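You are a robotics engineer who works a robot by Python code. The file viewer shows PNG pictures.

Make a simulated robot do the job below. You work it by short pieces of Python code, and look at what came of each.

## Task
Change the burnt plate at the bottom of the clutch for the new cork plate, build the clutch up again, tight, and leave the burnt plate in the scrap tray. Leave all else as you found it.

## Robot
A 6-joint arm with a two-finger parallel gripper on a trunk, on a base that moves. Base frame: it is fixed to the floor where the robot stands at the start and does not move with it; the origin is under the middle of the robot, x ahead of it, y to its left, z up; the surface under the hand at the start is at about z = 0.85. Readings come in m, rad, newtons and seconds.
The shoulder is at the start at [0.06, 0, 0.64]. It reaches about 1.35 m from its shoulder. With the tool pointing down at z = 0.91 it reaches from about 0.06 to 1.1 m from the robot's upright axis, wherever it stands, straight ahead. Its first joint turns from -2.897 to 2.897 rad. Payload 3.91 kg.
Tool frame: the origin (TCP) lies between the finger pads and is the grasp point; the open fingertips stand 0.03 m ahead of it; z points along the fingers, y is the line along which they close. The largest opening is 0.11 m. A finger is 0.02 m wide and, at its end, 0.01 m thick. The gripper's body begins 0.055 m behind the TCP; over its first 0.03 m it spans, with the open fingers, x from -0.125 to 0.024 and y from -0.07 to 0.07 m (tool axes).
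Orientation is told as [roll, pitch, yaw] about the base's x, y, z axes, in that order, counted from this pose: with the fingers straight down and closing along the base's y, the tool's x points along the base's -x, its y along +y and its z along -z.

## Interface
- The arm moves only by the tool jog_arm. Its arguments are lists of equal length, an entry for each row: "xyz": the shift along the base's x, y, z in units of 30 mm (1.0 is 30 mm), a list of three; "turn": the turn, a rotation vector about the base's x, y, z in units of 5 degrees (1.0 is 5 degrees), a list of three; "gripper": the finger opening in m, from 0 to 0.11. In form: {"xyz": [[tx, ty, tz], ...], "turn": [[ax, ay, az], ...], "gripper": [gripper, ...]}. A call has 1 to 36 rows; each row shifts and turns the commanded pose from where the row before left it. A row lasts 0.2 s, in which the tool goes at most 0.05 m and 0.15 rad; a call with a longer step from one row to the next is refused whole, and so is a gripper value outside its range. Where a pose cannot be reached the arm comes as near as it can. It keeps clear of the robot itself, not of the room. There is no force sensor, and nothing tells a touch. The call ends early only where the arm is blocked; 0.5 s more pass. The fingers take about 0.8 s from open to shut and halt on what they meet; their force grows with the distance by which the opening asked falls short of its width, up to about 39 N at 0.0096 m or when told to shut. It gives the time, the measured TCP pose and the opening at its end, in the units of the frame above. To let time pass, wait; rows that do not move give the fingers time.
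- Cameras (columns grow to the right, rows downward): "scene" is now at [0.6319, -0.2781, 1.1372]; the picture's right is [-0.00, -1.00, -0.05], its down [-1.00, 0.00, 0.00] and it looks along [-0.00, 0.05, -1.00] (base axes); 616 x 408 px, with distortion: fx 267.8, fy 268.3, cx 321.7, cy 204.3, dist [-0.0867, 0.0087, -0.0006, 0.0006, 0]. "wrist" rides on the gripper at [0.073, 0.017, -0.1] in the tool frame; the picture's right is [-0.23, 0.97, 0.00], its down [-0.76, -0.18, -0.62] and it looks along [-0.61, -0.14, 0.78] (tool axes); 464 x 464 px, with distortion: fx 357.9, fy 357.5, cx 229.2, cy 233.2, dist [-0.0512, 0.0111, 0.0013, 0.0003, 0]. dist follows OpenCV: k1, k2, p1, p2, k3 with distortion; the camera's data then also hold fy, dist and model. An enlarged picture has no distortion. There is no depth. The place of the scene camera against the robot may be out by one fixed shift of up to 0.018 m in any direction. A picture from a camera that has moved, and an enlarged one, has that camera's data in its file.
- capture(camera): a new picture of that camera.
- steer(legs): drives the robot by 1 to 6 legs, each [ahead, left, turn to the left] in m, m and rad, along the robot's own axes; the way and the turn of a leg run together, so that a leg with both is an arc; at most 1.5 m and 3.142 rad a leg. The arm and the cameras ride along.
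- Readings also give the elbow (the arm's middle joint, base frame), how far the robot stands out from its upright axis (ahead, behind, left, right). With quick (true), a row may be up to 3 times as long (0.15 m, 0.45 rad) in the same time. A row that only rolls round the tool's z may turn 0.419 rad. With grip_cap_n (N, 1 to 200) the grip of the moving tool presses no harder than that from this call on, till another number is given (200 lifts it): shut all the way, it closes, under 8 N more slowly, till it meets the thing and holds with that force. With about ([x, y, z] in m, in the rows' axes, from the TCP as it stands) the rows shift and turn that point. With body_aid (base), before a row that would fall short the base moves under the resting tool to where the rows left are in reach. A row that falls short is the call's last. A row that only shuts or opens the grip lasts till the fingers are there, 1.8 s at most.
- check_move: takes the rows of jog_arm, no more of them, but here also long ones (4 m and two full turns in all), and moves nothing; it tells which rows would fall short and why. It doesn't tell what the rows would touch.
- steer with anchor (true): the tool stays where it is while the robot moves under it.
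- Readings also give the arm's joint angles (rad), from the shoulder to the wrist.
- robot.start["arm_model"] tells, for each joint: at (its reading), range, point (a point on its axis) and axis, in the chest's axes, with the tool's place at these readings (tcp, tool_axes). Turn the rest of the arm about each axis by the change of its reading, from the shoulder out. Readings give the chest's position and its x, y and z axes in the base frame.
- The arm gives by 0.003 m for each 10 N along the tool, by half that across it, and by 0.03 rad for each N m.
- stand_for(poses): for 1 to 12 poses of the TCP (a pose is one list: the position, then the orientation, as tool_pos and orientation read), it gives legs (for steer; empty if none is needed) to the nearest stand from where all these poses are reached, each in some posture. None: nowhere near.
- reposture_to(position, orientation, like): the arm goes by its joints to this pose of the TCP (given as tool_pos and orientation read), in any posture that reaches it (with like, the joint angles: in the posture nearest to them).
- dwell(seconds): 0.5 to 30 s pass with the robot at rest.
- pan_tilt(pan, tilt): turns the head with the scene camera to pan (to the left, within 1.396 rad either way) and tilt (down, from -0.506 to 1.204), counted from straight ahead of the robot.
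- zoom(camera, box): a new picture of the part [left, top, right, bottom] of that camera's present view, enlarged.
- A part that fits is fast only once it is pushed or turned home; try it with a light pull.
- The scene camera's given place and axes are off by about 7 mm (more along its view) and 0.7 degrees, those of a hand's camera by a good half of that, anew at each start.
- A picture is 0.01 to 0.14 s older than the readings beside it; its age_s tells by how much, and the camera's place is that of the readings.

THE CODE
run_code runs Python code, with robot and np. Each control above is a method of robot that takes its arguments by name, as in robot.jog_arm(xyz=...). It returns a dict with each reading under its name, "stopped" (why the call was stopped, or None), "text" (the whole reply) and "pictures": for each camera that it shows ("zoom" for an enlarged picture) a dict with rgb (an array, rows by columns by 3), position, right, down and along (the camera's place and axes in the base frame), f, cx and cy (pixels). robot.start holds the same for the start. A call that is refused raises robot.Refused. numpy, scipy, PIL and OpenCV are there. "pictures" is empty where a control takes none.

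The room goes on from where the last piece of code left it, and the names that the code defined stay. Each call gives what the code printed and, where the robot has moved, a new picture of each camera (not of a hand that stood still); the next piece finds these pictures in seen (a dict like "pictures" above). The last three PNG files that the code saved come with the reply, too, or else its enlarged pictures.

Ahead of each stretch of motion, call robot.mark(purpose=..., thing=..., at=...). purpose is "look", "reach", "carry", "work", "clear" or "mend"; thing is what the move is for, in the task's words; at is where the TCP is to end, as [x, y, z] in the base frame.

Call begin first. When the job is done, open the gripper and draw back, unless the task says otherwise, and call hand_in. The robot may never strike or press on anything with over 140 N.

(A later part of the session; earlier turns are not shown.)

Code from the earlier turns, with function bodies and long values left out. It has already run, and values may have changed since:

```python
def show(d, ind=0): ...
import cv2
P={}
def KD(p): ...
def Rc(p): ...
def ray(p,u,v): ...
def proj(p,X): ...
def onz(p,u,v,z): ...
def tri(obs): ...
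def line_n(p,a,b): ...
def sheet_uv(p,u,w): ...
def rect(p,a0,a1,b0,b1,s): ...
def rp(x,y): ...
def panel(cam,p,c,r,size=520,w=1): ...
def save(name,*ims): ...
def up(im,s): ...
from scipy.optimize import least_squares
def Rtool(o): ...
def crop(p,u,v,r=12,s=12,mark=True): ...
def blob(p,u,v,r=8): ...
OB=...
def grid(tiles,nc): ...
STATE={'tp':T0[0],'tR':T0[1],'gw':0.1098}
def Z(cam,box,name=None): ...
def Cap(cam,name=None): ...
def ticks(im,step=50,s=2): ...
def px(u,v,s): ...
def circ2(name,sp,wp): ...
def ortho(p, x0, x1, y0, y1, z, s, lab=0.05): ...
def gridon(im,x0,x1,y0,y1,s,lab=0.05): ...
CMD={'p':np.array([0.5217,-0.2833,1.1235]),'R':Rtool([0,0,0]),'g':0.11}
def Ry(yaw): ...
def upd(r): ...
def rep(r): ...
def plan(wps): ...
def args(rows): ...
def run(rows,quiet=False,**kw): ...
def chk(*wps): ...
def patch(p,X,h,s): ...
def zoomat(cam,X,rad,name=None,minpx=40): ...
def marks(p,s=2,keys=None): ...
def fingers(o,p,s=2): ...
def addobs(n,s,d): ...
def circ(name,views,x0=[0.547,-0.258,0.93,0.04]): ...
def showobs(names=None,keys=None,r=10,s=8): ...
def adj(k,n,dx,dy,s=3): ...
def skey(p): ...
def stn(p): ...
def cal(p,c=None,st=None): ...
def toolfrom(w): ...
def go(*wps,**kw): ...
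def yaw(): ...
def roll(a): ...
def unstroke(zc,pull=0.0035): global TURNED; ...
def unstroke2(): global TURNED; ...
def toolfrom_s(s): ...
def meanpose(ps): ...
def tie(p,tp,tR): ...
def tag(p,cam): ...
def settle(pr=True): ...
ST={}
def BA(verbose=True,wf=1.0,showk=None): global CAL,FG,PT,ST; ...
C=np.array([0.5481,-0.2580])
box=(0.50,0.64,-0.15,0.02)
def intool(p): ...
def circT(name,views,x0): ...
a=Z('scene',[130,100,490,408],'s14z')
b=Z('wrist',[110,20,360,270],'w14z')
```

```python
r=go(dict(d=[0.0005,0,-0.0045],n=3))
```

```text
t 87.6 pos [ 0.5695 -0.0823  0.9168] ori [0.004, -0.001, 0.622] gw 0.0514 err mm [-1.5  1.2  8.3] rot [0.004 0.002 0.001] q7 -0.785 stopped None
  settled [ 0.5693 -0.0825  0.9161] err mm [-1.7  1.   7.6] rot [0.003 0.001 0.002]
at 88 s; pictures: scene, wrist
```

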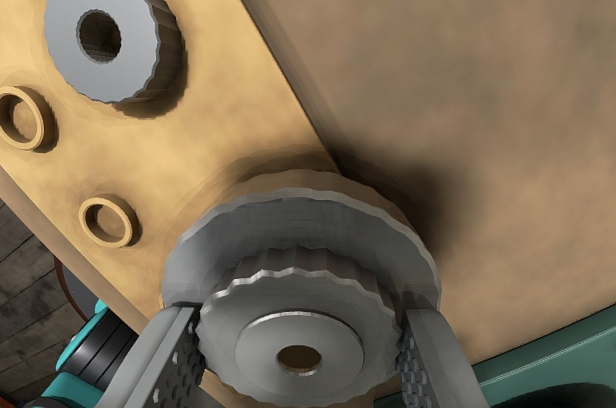

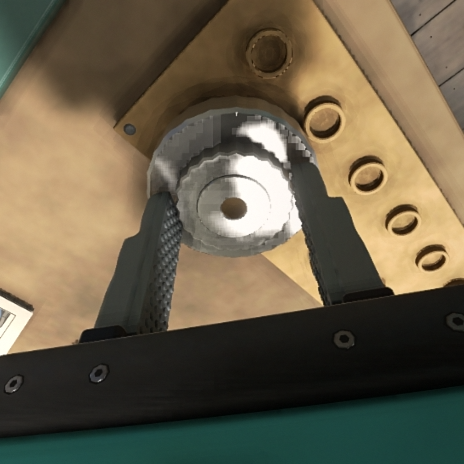

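```python
HUBP=dict(p=STATE['tp'].copy(),cmd=CMD['p']+np.array([0,0,0.0055]))
robot.mark(purpose='clear', thing='hub', at=[0.5705,-0.083,0.95])
r=go(dict(d=[0,0,0.006],n=1),dict(g=0.064,n=2),dict(d=[0,0,0.04],v=0.12),quiet=True)
s15=Cap('scene','s15'); w15=Cap('wrist','w15')
robot.mark(purpose='reach', thing='plates', at=[C[0],C[1],0.94])
r=go(dict(p=[0.565,-0.125,1.005],g=0.045),dict(p=[0.551,-0.235,1.02]),dict(p=[C[0]-0.001,C[1]-0.001,1.0],v=0.08),dict(n=1))
s16=Cap('scene','s16'); w16=Cap('wrist','w16')
a=Z('scene',[130,70,470,375],'s16cl'); b=Z('wrist',[110,5,360,255],'w16cl')
save('a',marks(a)); save('b',marks(b,2)); save('c',s15['rgb'],w15['rgb'])
```

```text
t 91.2 pos [ 0.5482 -0.2564  1.0028] ori [-0.002, -0.001, 0.624] gw 0.0449 err mm [1.1 2.6 2.8] rot [-0.001 -0.002  0.003] q7 -1.11 stopped None
  settled [ 0.5477 -0.2573  1.0037] err mm [0.6 1.7 3.7] rot [-0.002 -0.001  0.003]
at 91 s; pictures: scene, wrist, a.png, b.png, c.png
```

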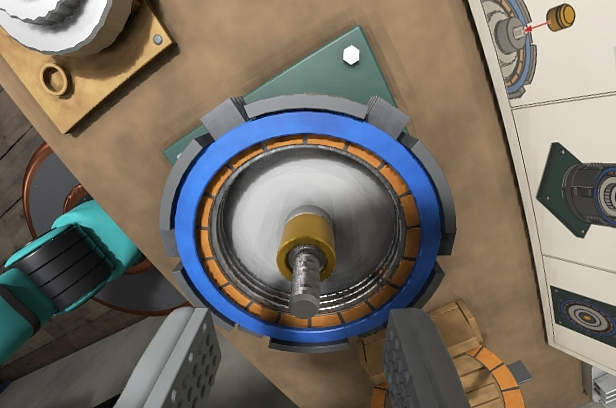

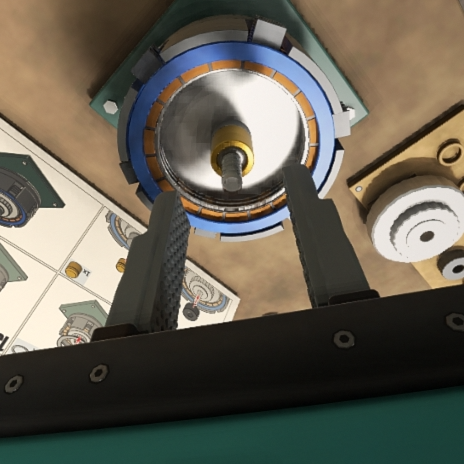

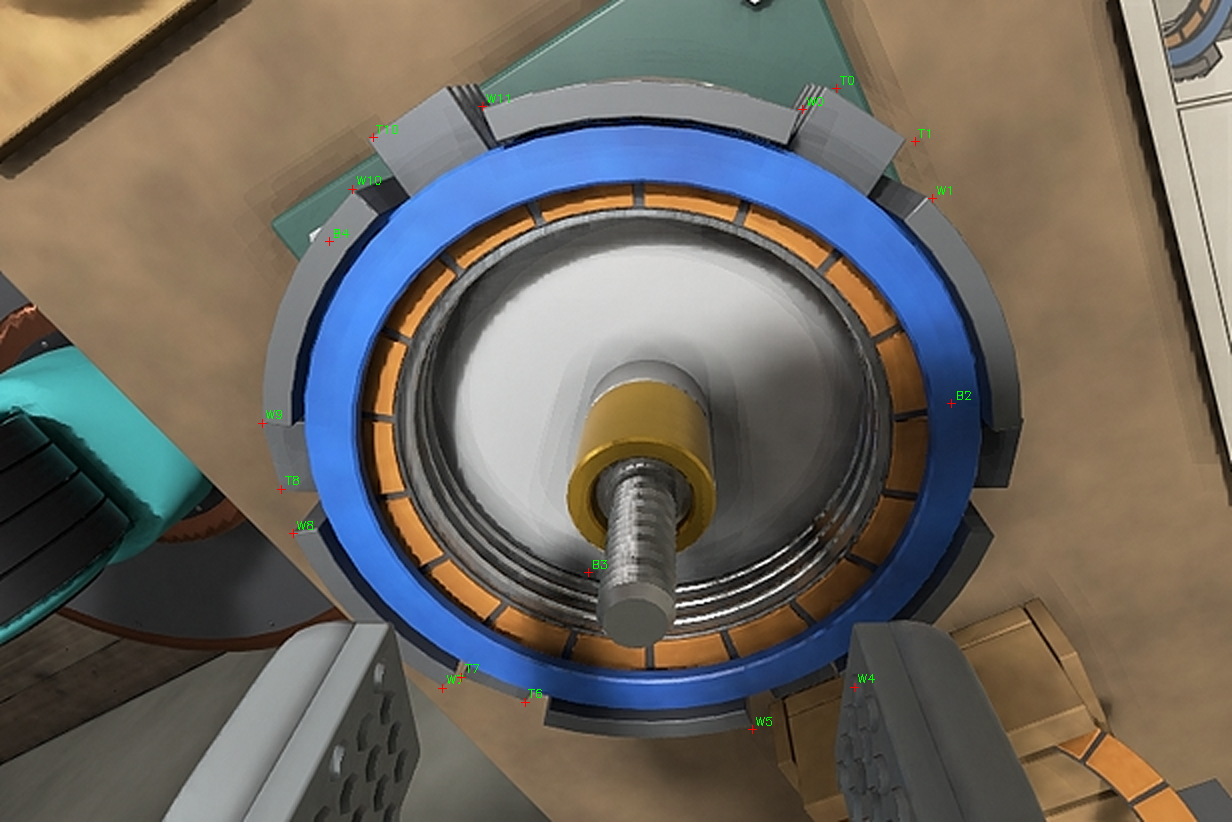

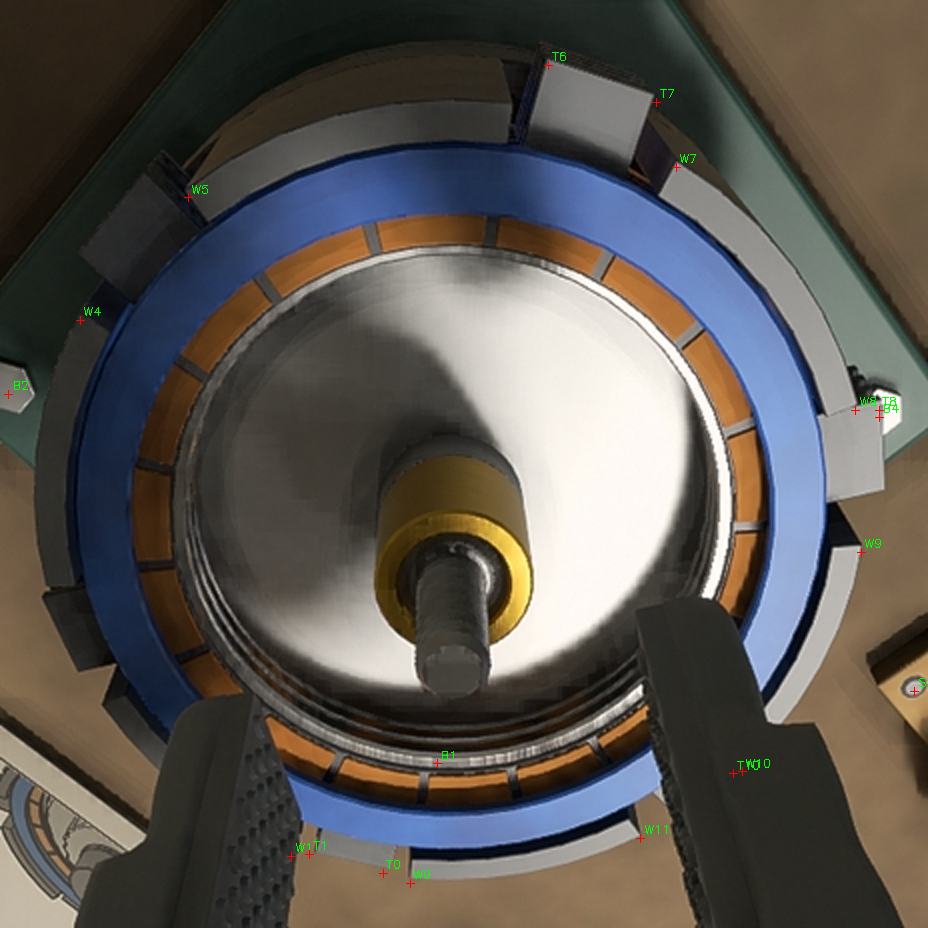

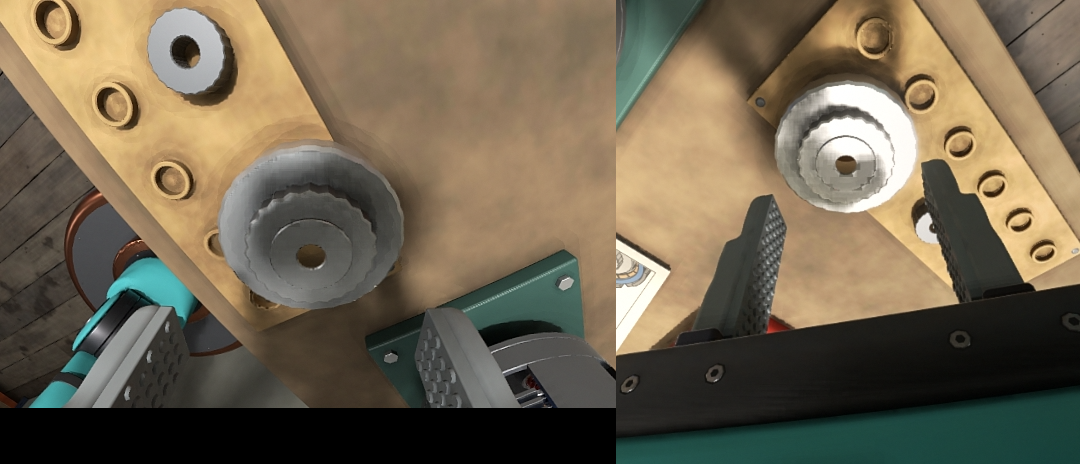

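```python
a=Z('wrist',[345,150,464,290]); b=Z('scene',[0,0,190,140]); c=Z('scene',[230,190,390,330],'s16in'); d=Z('wrist',[180,150,300,230],'w16in')
save('a',up(a['rgb'],2)); save('b',up(c['rgb'],2)); save('c',b['rgb'],d['rgb'])
```

```text
at 91 s; pictures: a.png, b.png, c.png
```

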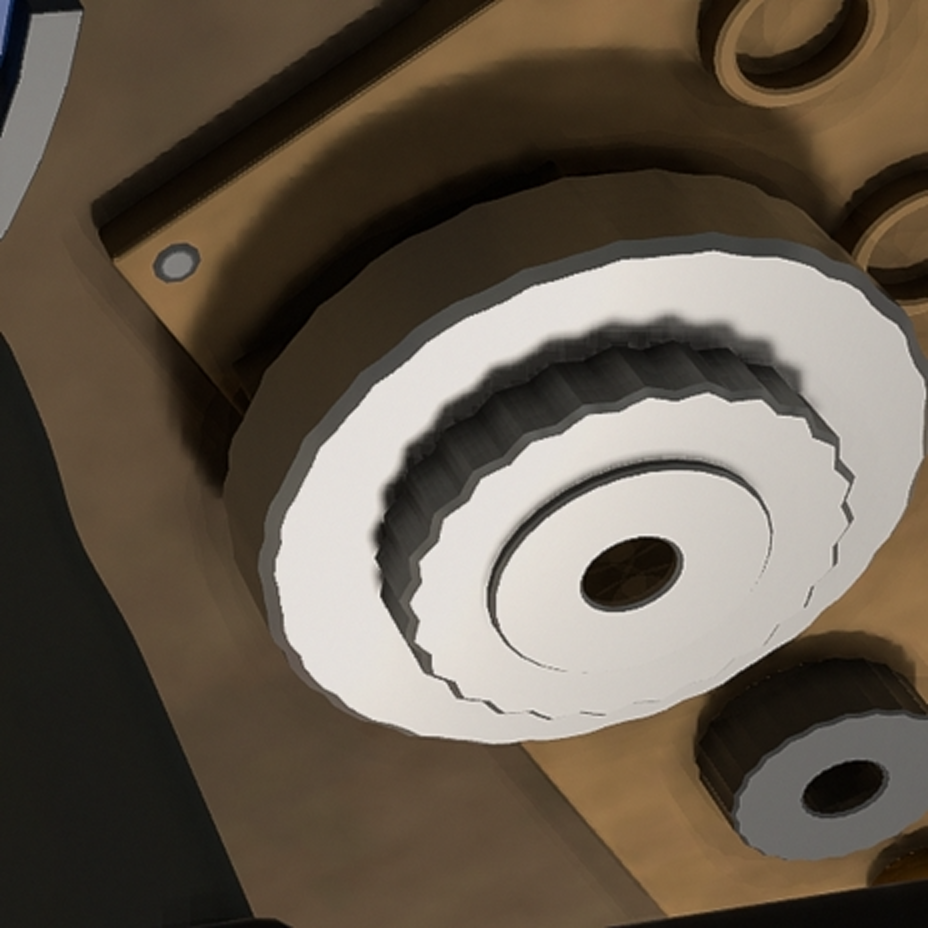

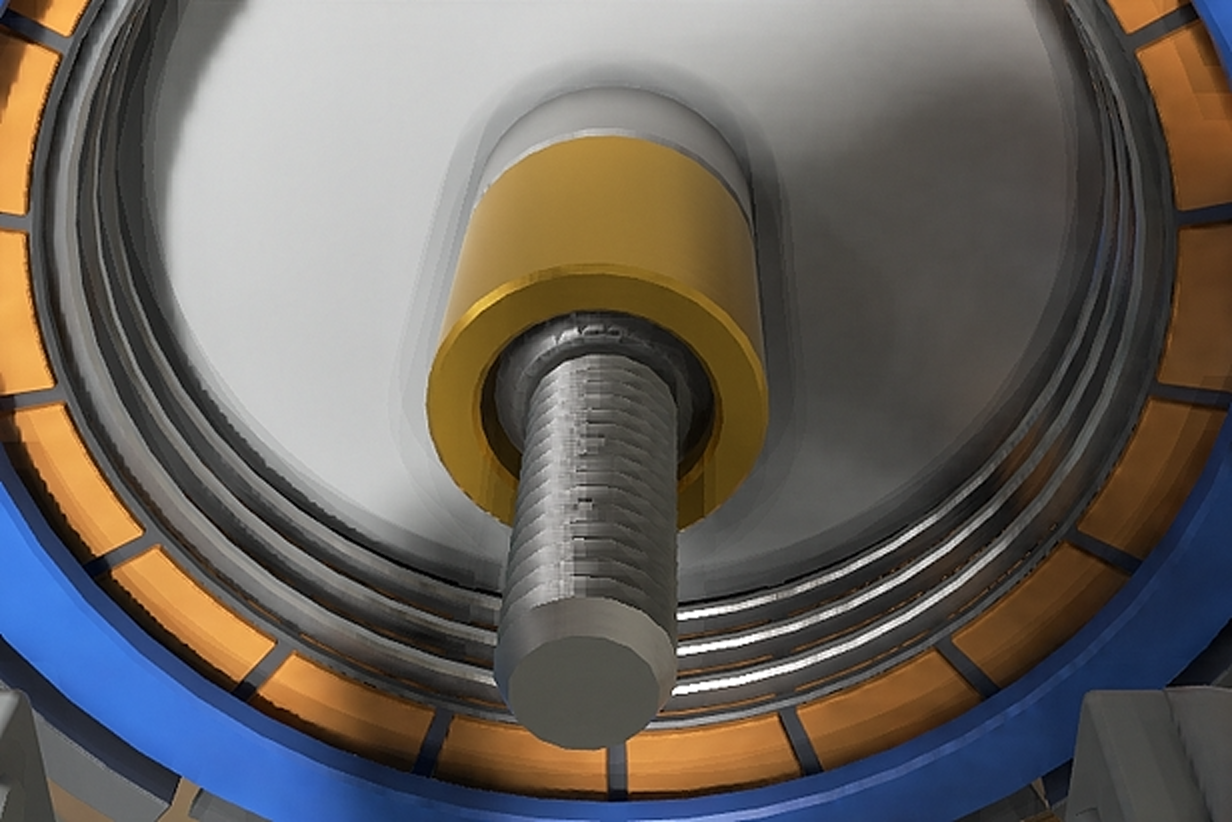

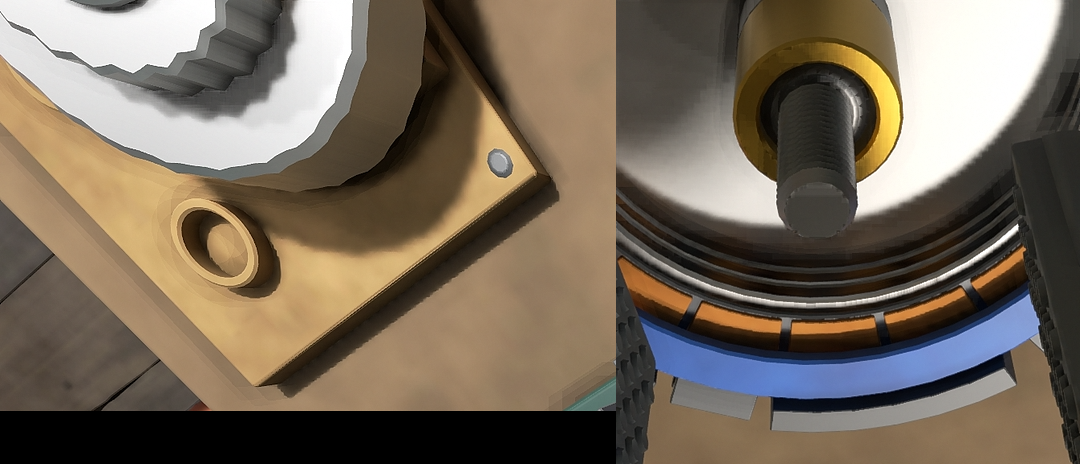

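```python
addobs('s16cl',2,dict(W10=(354,193),W11=(484,107),W0=(802,109),W1=(932,198),W9=(264,424),W8=(295,535),W5=(752,729)))
addobs('w16cl',2,dict(W7=(678,161),W5=(189,194),W4=(80,317),W8=(857,403),W9=(862,546),W11=(640,835),W0=(411,879)))
OB['B1']['s16']=blob(P['s16'],351,54); OB['S1']['s16']=(157.7,39.5)
BA(verbose=False); print(ST[P['s16']['st']], cal(P['w16'])['tp'])
def zat(p,u,v,r,far=True,c=None):
    c=C if c is None else c
    o,d=ray(cal(p),u,v); a=d[:2]@d[:2]; b=2*d[:2]@(o[:2]-c); cc=(o[:2]-c)@(o[:2]-c)-r*r
    D=b*b-4*a*cc
    if D<0: return np.nan
    t=(-b+(1 if far else -1)*np.sqrt(D))/(2*a); return (o+t*d)[2]
def circle(p,c,r,z,s,im,col=(255,0,0),a0=0,a1=360,step=3):
    t=np.radians(np.arange(a0,a1,step)); X=np.stack([c[0]+r*np.cos(t),c[1]+r*np.sin(t),np.full(len(t),z)],1)
    for q in (proj(cal(p),X)+.5)*s-.5:
        if np.all(np.abs(q)<1e4): cv2.circle(im,(int(round(q[0])),int(round(q[1]))),1,col,-1)
e=Z('scene',[290,270,380,330],'s16in2')
save('a',ticks(e['rgb'],s=2))
circ('bush top',[('s16cl',2,[(567,500),(642,444),(717,500)]),('w16cl',2,[(374,580),(455,515),(533,580)])],[0.548,-0.258,0.94,0.012])
circ('collar base',[('s16cl',2,[(594,395),(648,360),(702,395)]),('w16cl',2,[(385,475),(450,433),(515,472)])],[0.548,-0.258,0.91,0.012])
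circ('steel top in',[('s16cl',2,[(408,420),(640,220),(878,420),(700,627)]),('w16cl',2,[(187,500),(450,254),(721,500),(450,755)])],[0.548,-0.258,0.92,0.04])
circ('cork top in',[('s16cl',2,[(394,420),(640,208),(893,420),(650,641)]),('w16cl',2,[(171,500),(450,244),(735,500),(450,773)])],[0.548,-0.258,0.92,0.04])
```

```text
[ 0.0002  0.0001  0.0003  0.0006 -0.0007 -0.0011] [ 0.5479 -0.2572  1.004 ]
bush top [ 0.5477 -0.2577  0.9415  0.0113] 0.0
collar base [ 0.5476 -0.2578  0.9108  0.0111] 0.0002
steel top in [ 0.5471 -0.2578  0.9254  0.0403] 0.0005
cork top in [ 0.5477 -0.2576  0.9266  0.0422] 0.0001
at 91 s; pictures: a.png
```

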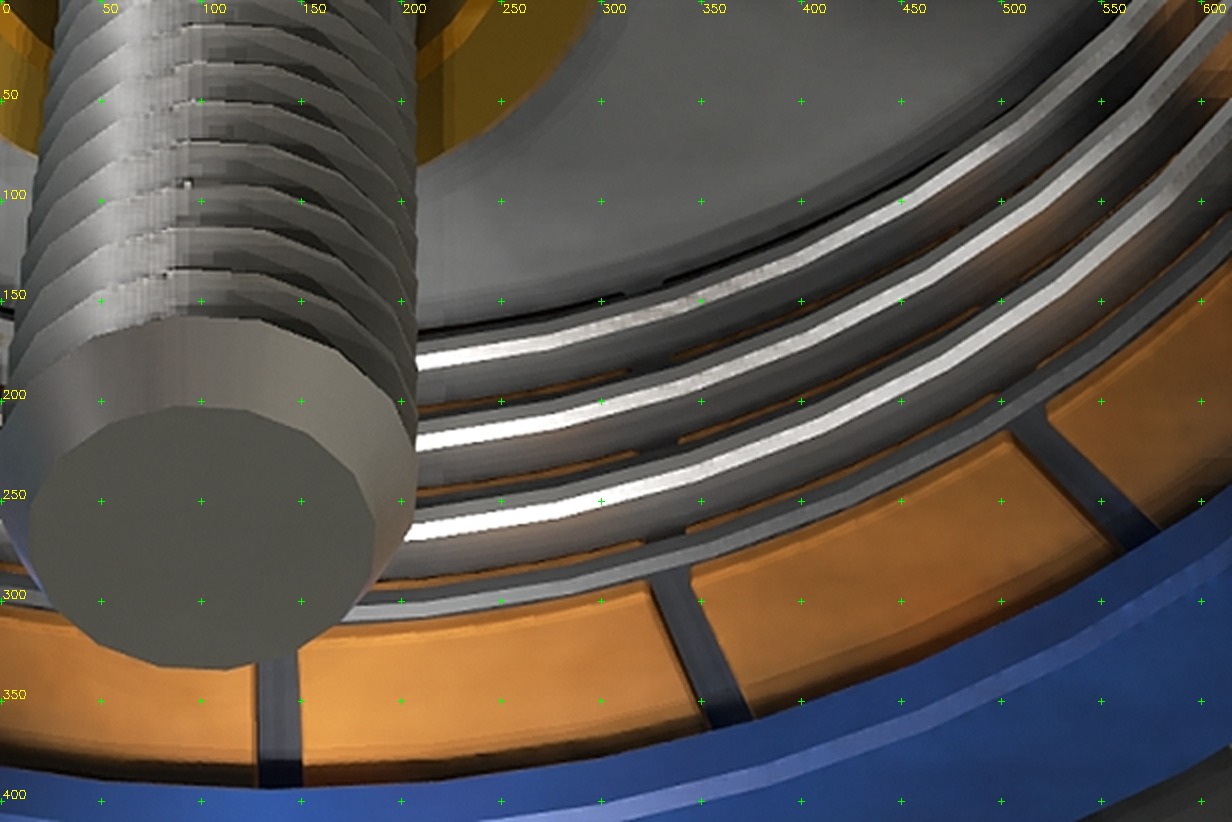

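```python
C=np.array([0.5479,-0.2579]); p=P['s16in2']
for nm,v_,r_ in (('burnt bottom lining',318,0.042),('steel8 wall bottom',328,0.040),('steel8 chamfer',351,0.0402),('cork9 low lining',397,0.042),('steel10 chamfer',431,0.0402),('cork11 low lining',479,0.042),('steel12 chamfer',517,0.0402),('cork13 low',567,0.042),('cork13 top',614,0.0423),('blue in bottom',760,0.0465)):
    print(nm,round(zat(p,*px(500,v_,2),r_),4))
# table height near the pile's place, from the board's foot and the rack
X=onz(cal(P['s15']),470,130,0.85); print(X)
print(PT['BL'],PT['BR'])
```

```text
burnt bottom lining 0.9114
steel8 wall bottom 0.9142
steel8 chamfer 0.9153
cork9 low lining 0.9158
steel10 chamfer 0.9196
cork11 low lining 0.9202
steel12 chamfer 0.924
cork13 low 0.9246
cork13 top 0.9266
blue in bottom 0.9293
[ 0.6493 -0.1193  0.85  ]
[ 0.7327 -0.1698  0.8553] [ 0.552  -0.5503  0.8542]
at 91 s; pictures: none, as the robot has not moved
```

```python
a=Z('wrist',[270,145,360,235],'wfr'); b=Z('scene',[120,290,260,408],'sfl')
def prof(p,sy,xs,s=2):
    o=up(p['rgb'],s).copy(); q=intool(p); y0=sy*(p['gw']/2)
    for x,col in xs:
        for t in (0,0.005,0.010,0.015):
            uv=(proj(q,[[x,y0+sy*t,z] for z in (0.03,0.0)])+.5)*s-.5; cv2.line(o,*[tuple(np.round(k).astype(int)) for k in uv],col,1)
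        for z in (0.03,0.025,0.02,0.015,0.01,0.005,0):
            uv=(proj(q,[[x,y0+sy*t,z] for t in (0,0.015)])+.5)*s-.5; cv2.line(o,*[tuple(np.round(k).astype(int)) for k in uv],col,1)
    return o
save('a',prof(a,1,[(0.008,(0,255,255))]),prof(b,1,[(-0.008,(0,255,255))]))
```

```text
at 91 s; pictures: none, as the robot has not moved
```

```python
save('a',prof(a,1,[(0.008,(0,255,255))])); save('b',prof(b,1,[(-0.008,(0,255,255))]))
```

```text
at 91 s; pictures: a.png, b.png
```

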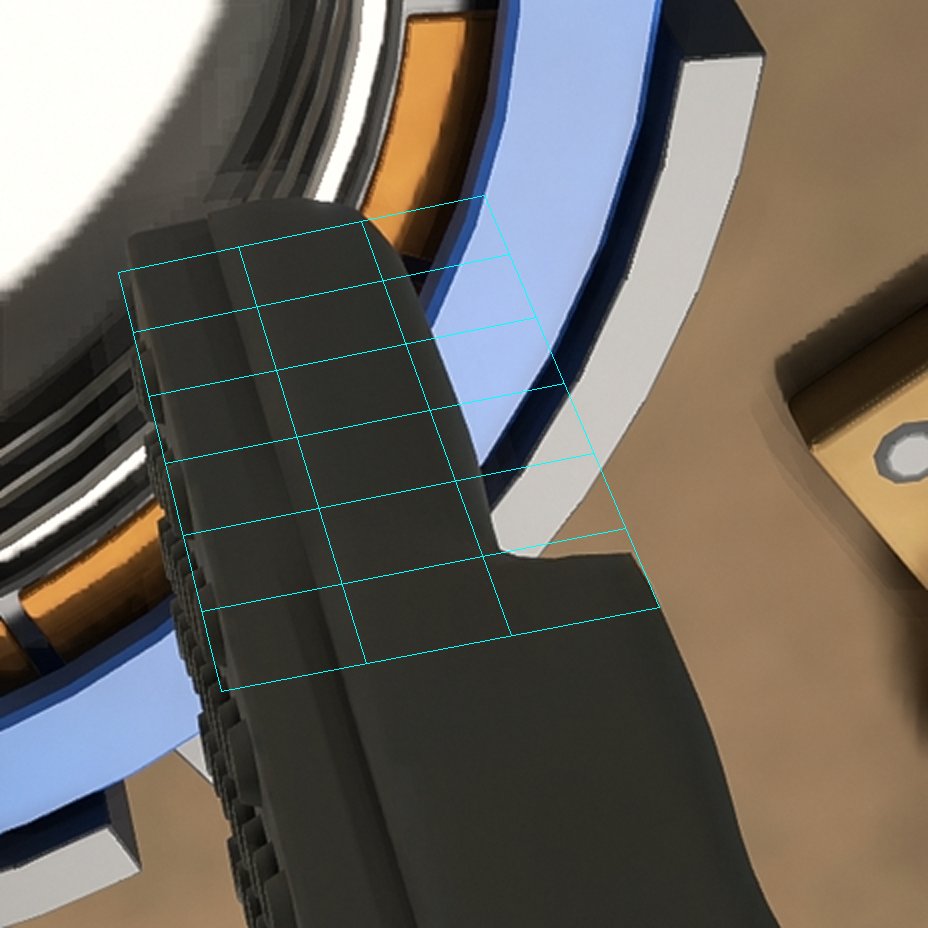

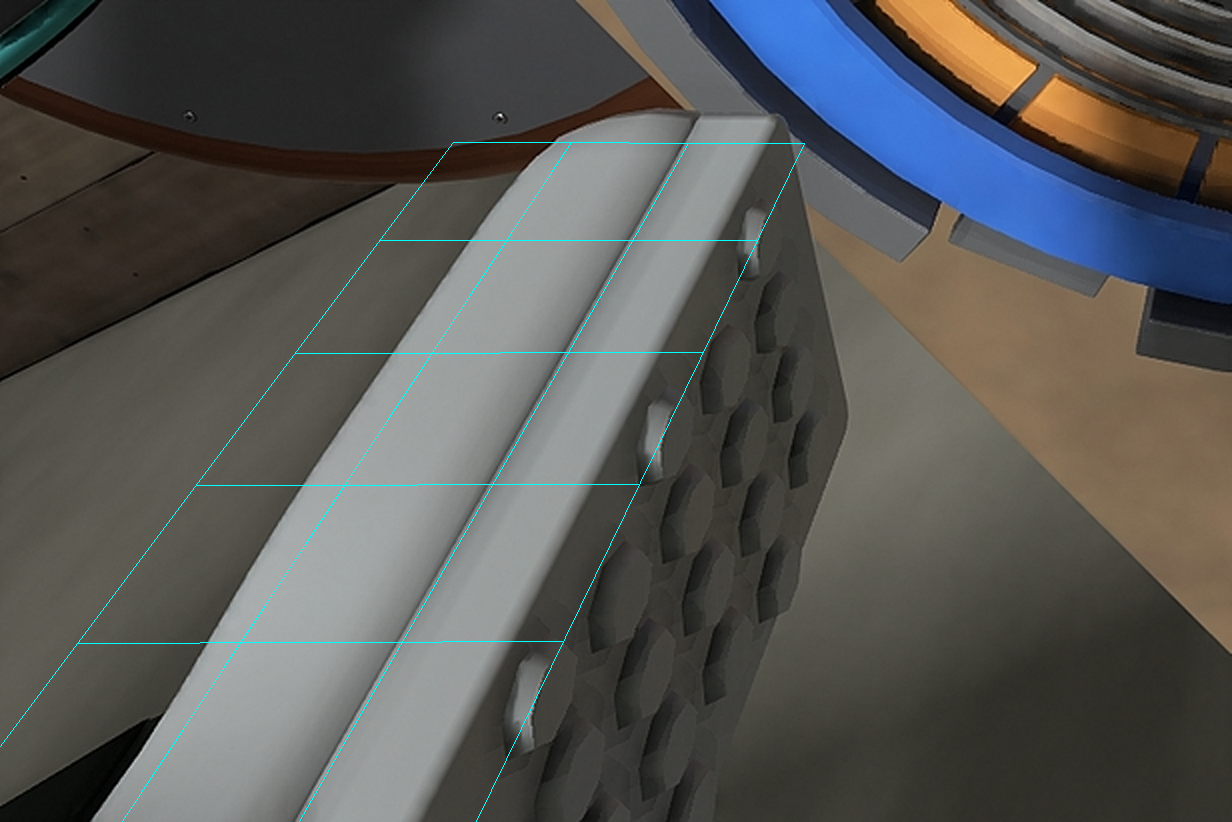

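```python
robot.mark(purpose='reach', thing='plates', at=[C[0],C[1],0.9415])
r=go(dict(p=[C[0]-0.0005,C[1]-0.0012,0.9405],v=0.08,ease=True),dict(n=1))
s17=Cap('scene','s17'); w17=Cap('wrist','w17')
a=Z('scene',[60,150,560,408],'s17cl'); b=Z('wrist',[90,70,380,320],'w17cl')
save('a',marks(a)); save('b',marks(b,2))
```

```text
t 92.7 pos [ 0.547  -0.2582  0.9445] ori [-0.002, 0.001, 0.624] gw 0.0449 err mm [-0.4  0.9  4. ] rot [-0.002 -0.     0.003] q7 -1.11 stopped None
  settled [ 0.5462 -0.2584  0.9441] err mm [-1.2  0.7  3.6] rot [-0.003 -0.     0.002]
at 93 s; pictures: scene, wrist, a.png, b.png
```

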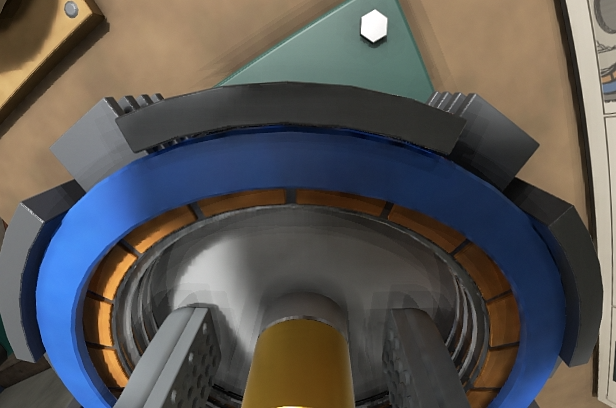

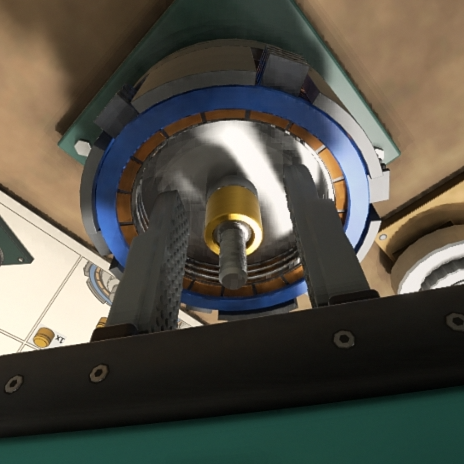

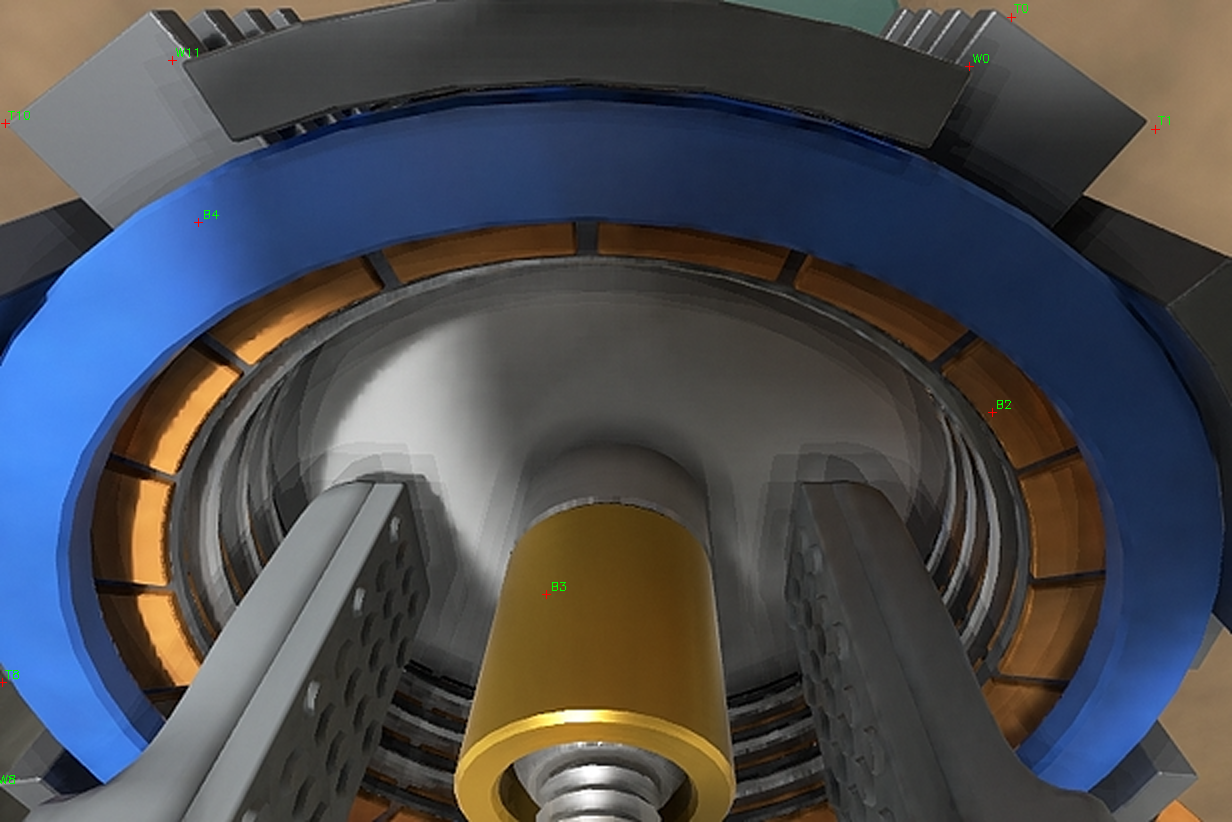

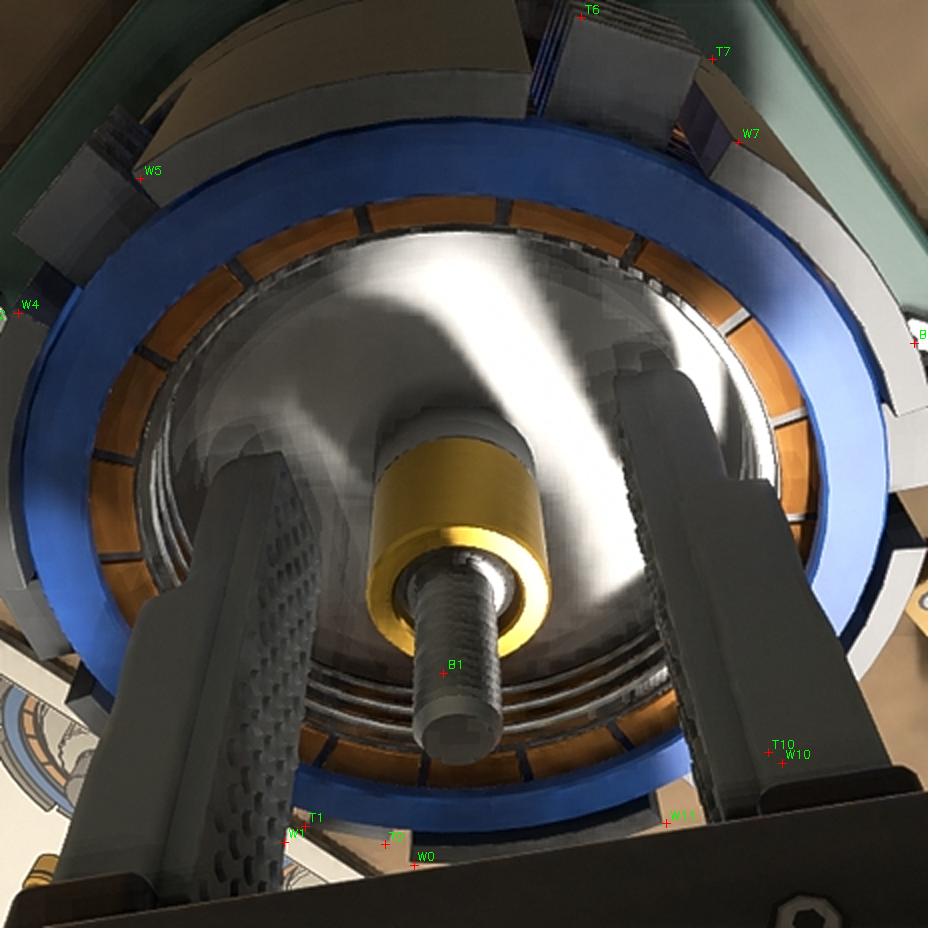

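```python
def locate(obs,pr=True):
    # obs: list of (picture name, scale, {key:(u,v)}) of one stop; fixes that stop's pose against the known points
    k=cal(P[obs[0][0]])and P[obs[0][0]]['st']
    def res(e):
        out=[e/np.array([.001]*3+[.0015]*3)]
        for n,s,d in obs:
            q=cal(P[n],st={k:e})
            for key,uv in d.items(): out.append((proj(q,PT[key])[0]-px(*uv,s))/max(0.5,0.0015*P[n]['f']))
        return np.concatenate(out)
    s=least_squares(res,np.zeros(6),x_scale=0.001,loss='soft_l1'); ST[k]=s.x
    q=cal(P[obs[0][0]])
    if pr: print('located',q['tp'],'corr',s.x,'res',np.round(s.fun[6:],1))
    return q['tp']
locate([('s17cl',2,dict(W11=(181,62),W0=(973,70))),('s17',1,dict(B1=blob(P['s17'],373,26,r=18),S1=(71,9.5))),('w17cl',2,dict(W5=(134,173),W7=(738,142),W0=(411,866),W11=(663,823)))])
r=go(dict(d=[0.001,0.0002,-0.0025],n=2),dict(n=1))
robot.mark(purpose='reach', thing='plates', at=[C[0],C[1],0.9415])
r=go(dict(g=0.07),dict(n=2),grip_cap_n=25)
s18=Cap('scene','s18'); w18=Cap('wrist','w18')
a=Z('scene',[60,150,560,408],'s18cl'); b=Z('wrist',[90,70,380,320],'w18cl')
save('a',marks(a)); save('b',marks(b,2))
```

```text
located [ 0.5462 -0.2581  0.944 ] corr [-0.      0.0002 -0.0001  0.004  -0.001   0.0012] res [ 0.1  0.9  0.4 -0.1 -1.6 -0.8  0.  -1.   1.9  2.9 -1.  -0.4  0.5 -1.3  0.6 -0.6]
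t 93.5 pos [ 0.548  -0.2563  0.9422] ori [-0.002, -0.001, 0.624] gw 0.0449 err mm [-0.4  2.6  4.2] rot [-0.001 -0.002  0.003] q7 -1.108 stopped None
  settled [ 0.5474 -0.2572  0.942 ] err mm [-1.   1.7  4. ] rot [-0.003 -0.002  0.003]
t 99.1 pos [ 0.549  -0.2578  0.9412] ori [-0.002, 0.001, 0.624] gw 0.0603 err mm [0.6 1.1 3.2] rot [-0.002 -0.     0.003] q7 -1.108 stopped None
  settled [ 0.5478 -0.2582  0.9413] err mm [-0.6  0.7  3.3] rot [-0.003  0.001  0.002]
at 99 s; pictures: scene, wrist, a.png, b.png
```

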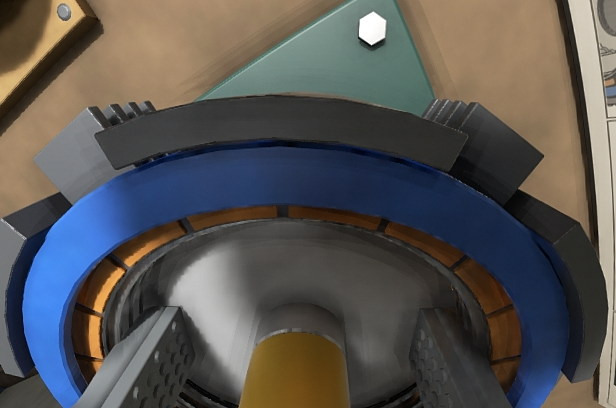

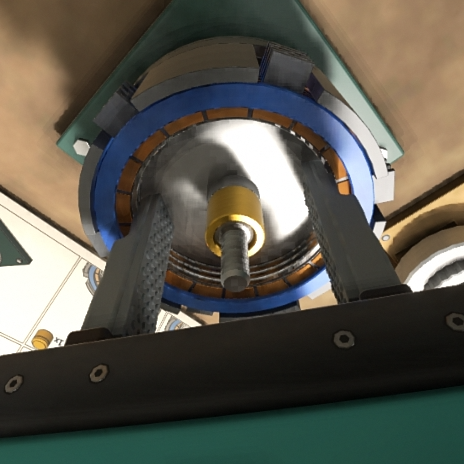

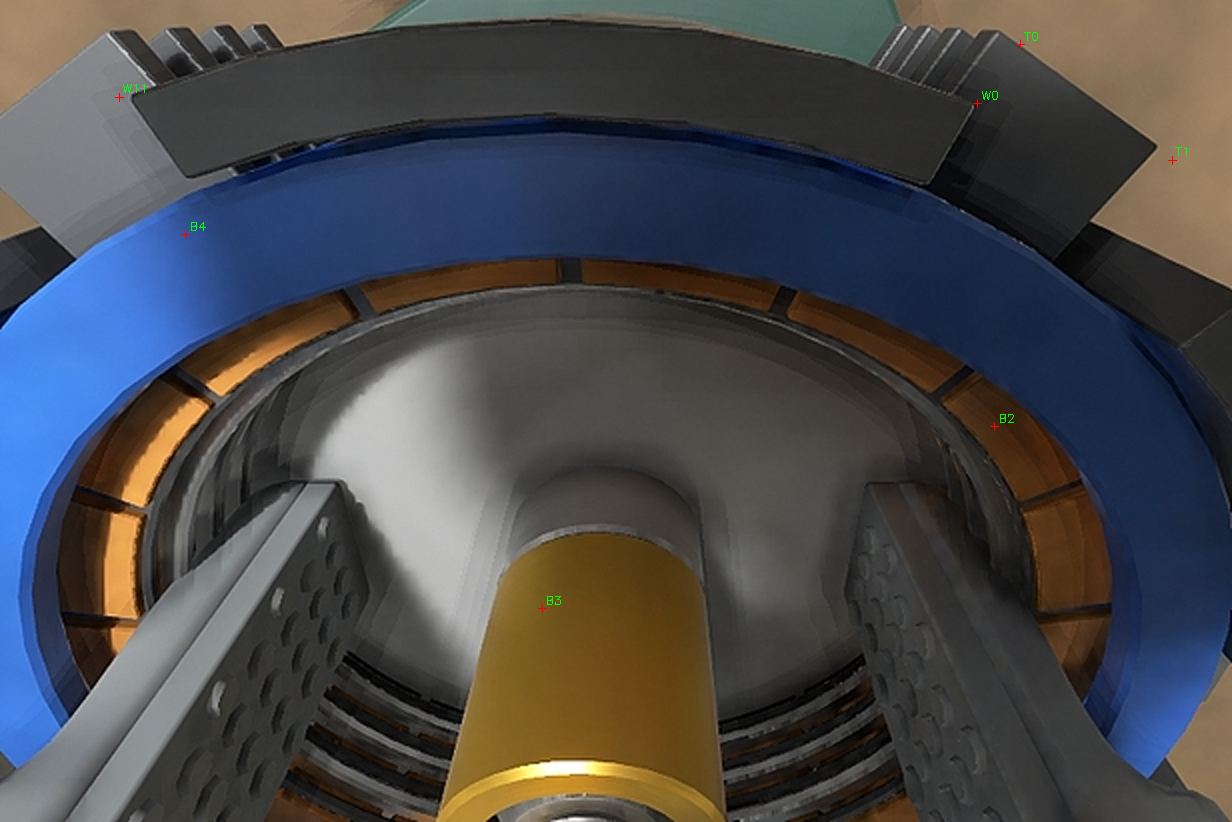

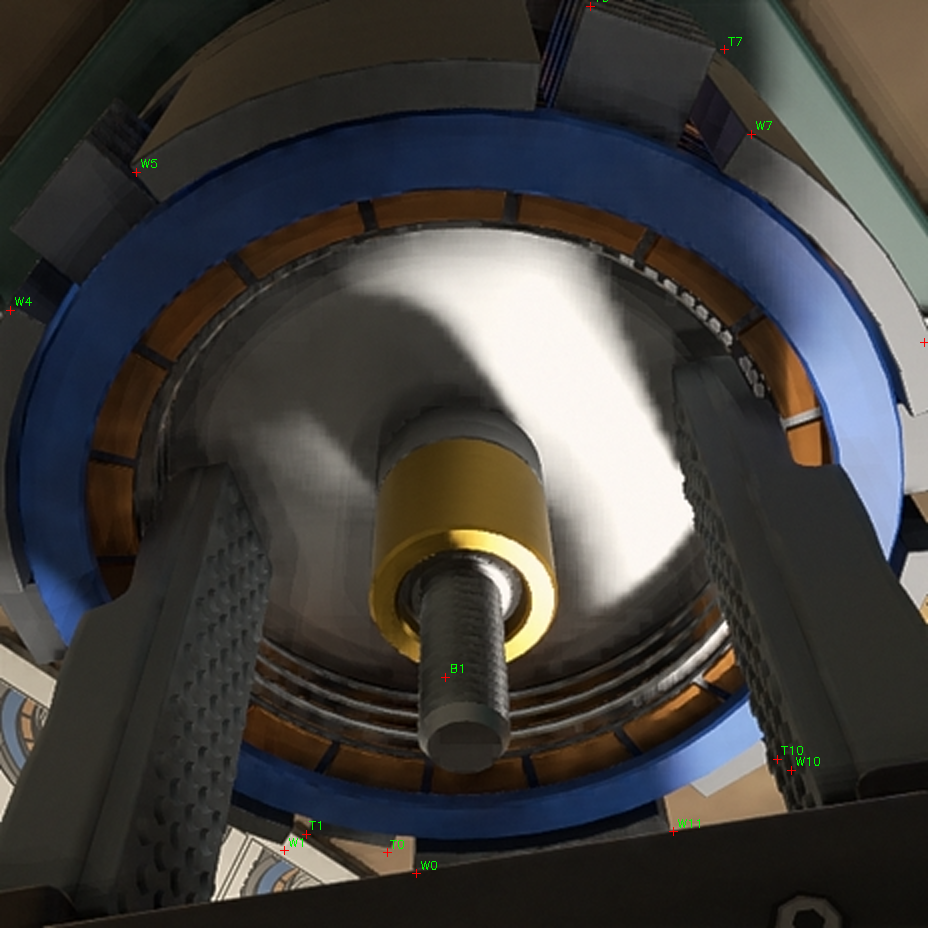

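```python
PACK0=dict(p=STATE['tp'].copy(),cmd=CMD['p'].copy())
robot.mark(purpose='carry', thing='plates', at=[0.675,-0.085,0.88])
r=go(dict(d=[0,0,0.010],n=4))
s19=Cap('scene','s19'); w19=Cap('wrist','w19')
a=Z('scene',[60,60,560,408],'s19cl'); b=Z('wrist',[90,30,380,320],'w19cl')
save('a',marks(a)); save('b',marks(b,2))
```

```text
t 100.6 pos [ 0.5476 -0.2585  0.9503] ori [-0.004, -0.001, 0.624] gw 0.0603 err mm [-0.8  0.4  2.3] rot [-0.003 -0.003  0.003] q7 -1.11 stopped None
  settled [ 0.5475 -0.2588  0.9507] err mm [-0.9  0.1  2.7] rot [-0.003 -0.002  0.002]
at 101 s; pictures: scene, wrist, a.png, b.png
```

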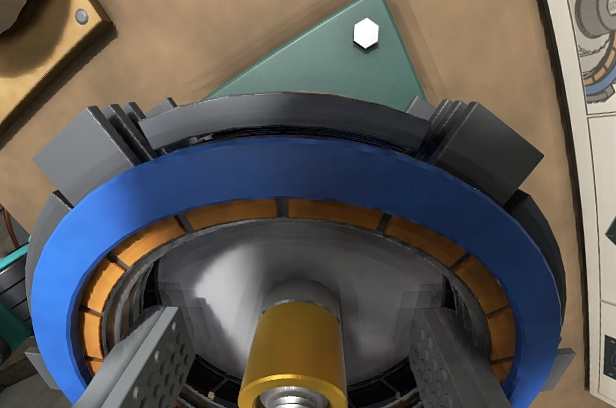

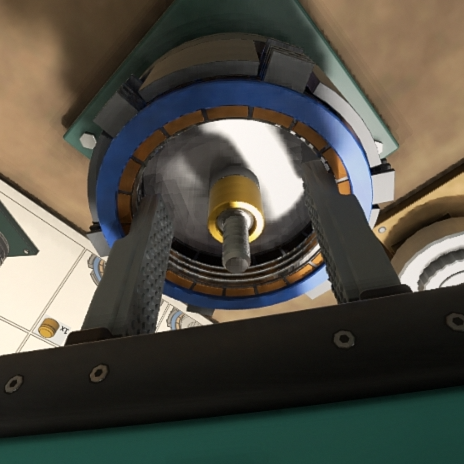

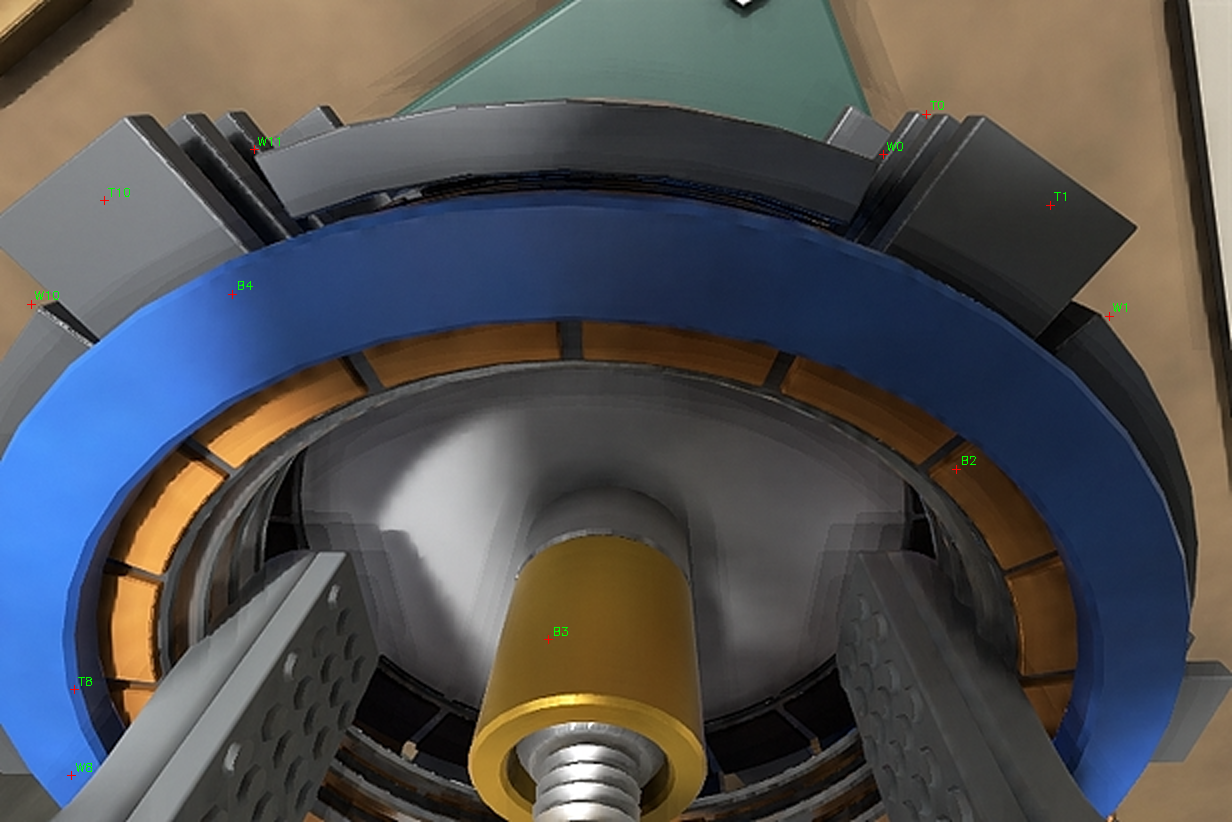

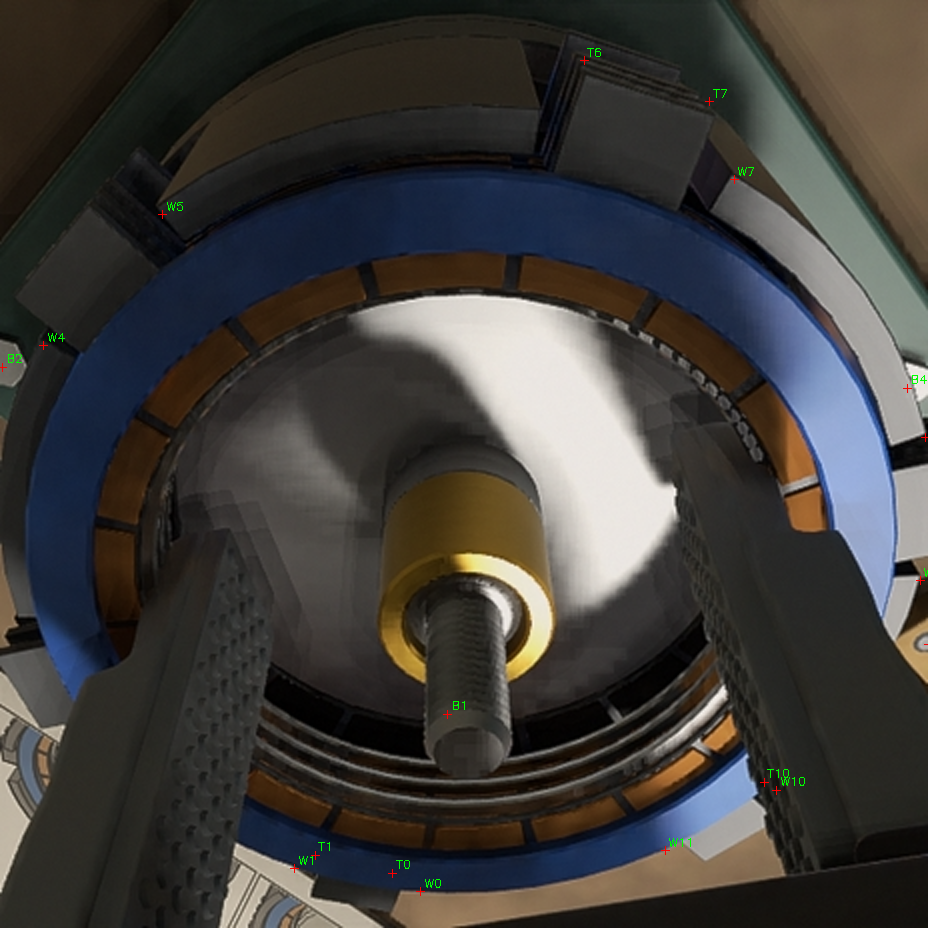

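```python
box=(0.60,0.98,-0.22,0.12)
for z in (0.875,):
    save('a',*[gridon(ortho(P[n],*box,z,1800),*box,1800,0.05) for n in ('s0','s3','s1')])
    save('b',*[gridon(ortho(P[n],*box,z,1800),*box,1800,0.05) for n in ('s8','w5','w0')])
```

```text
at 101 s; pictures: a.png, b.png
```

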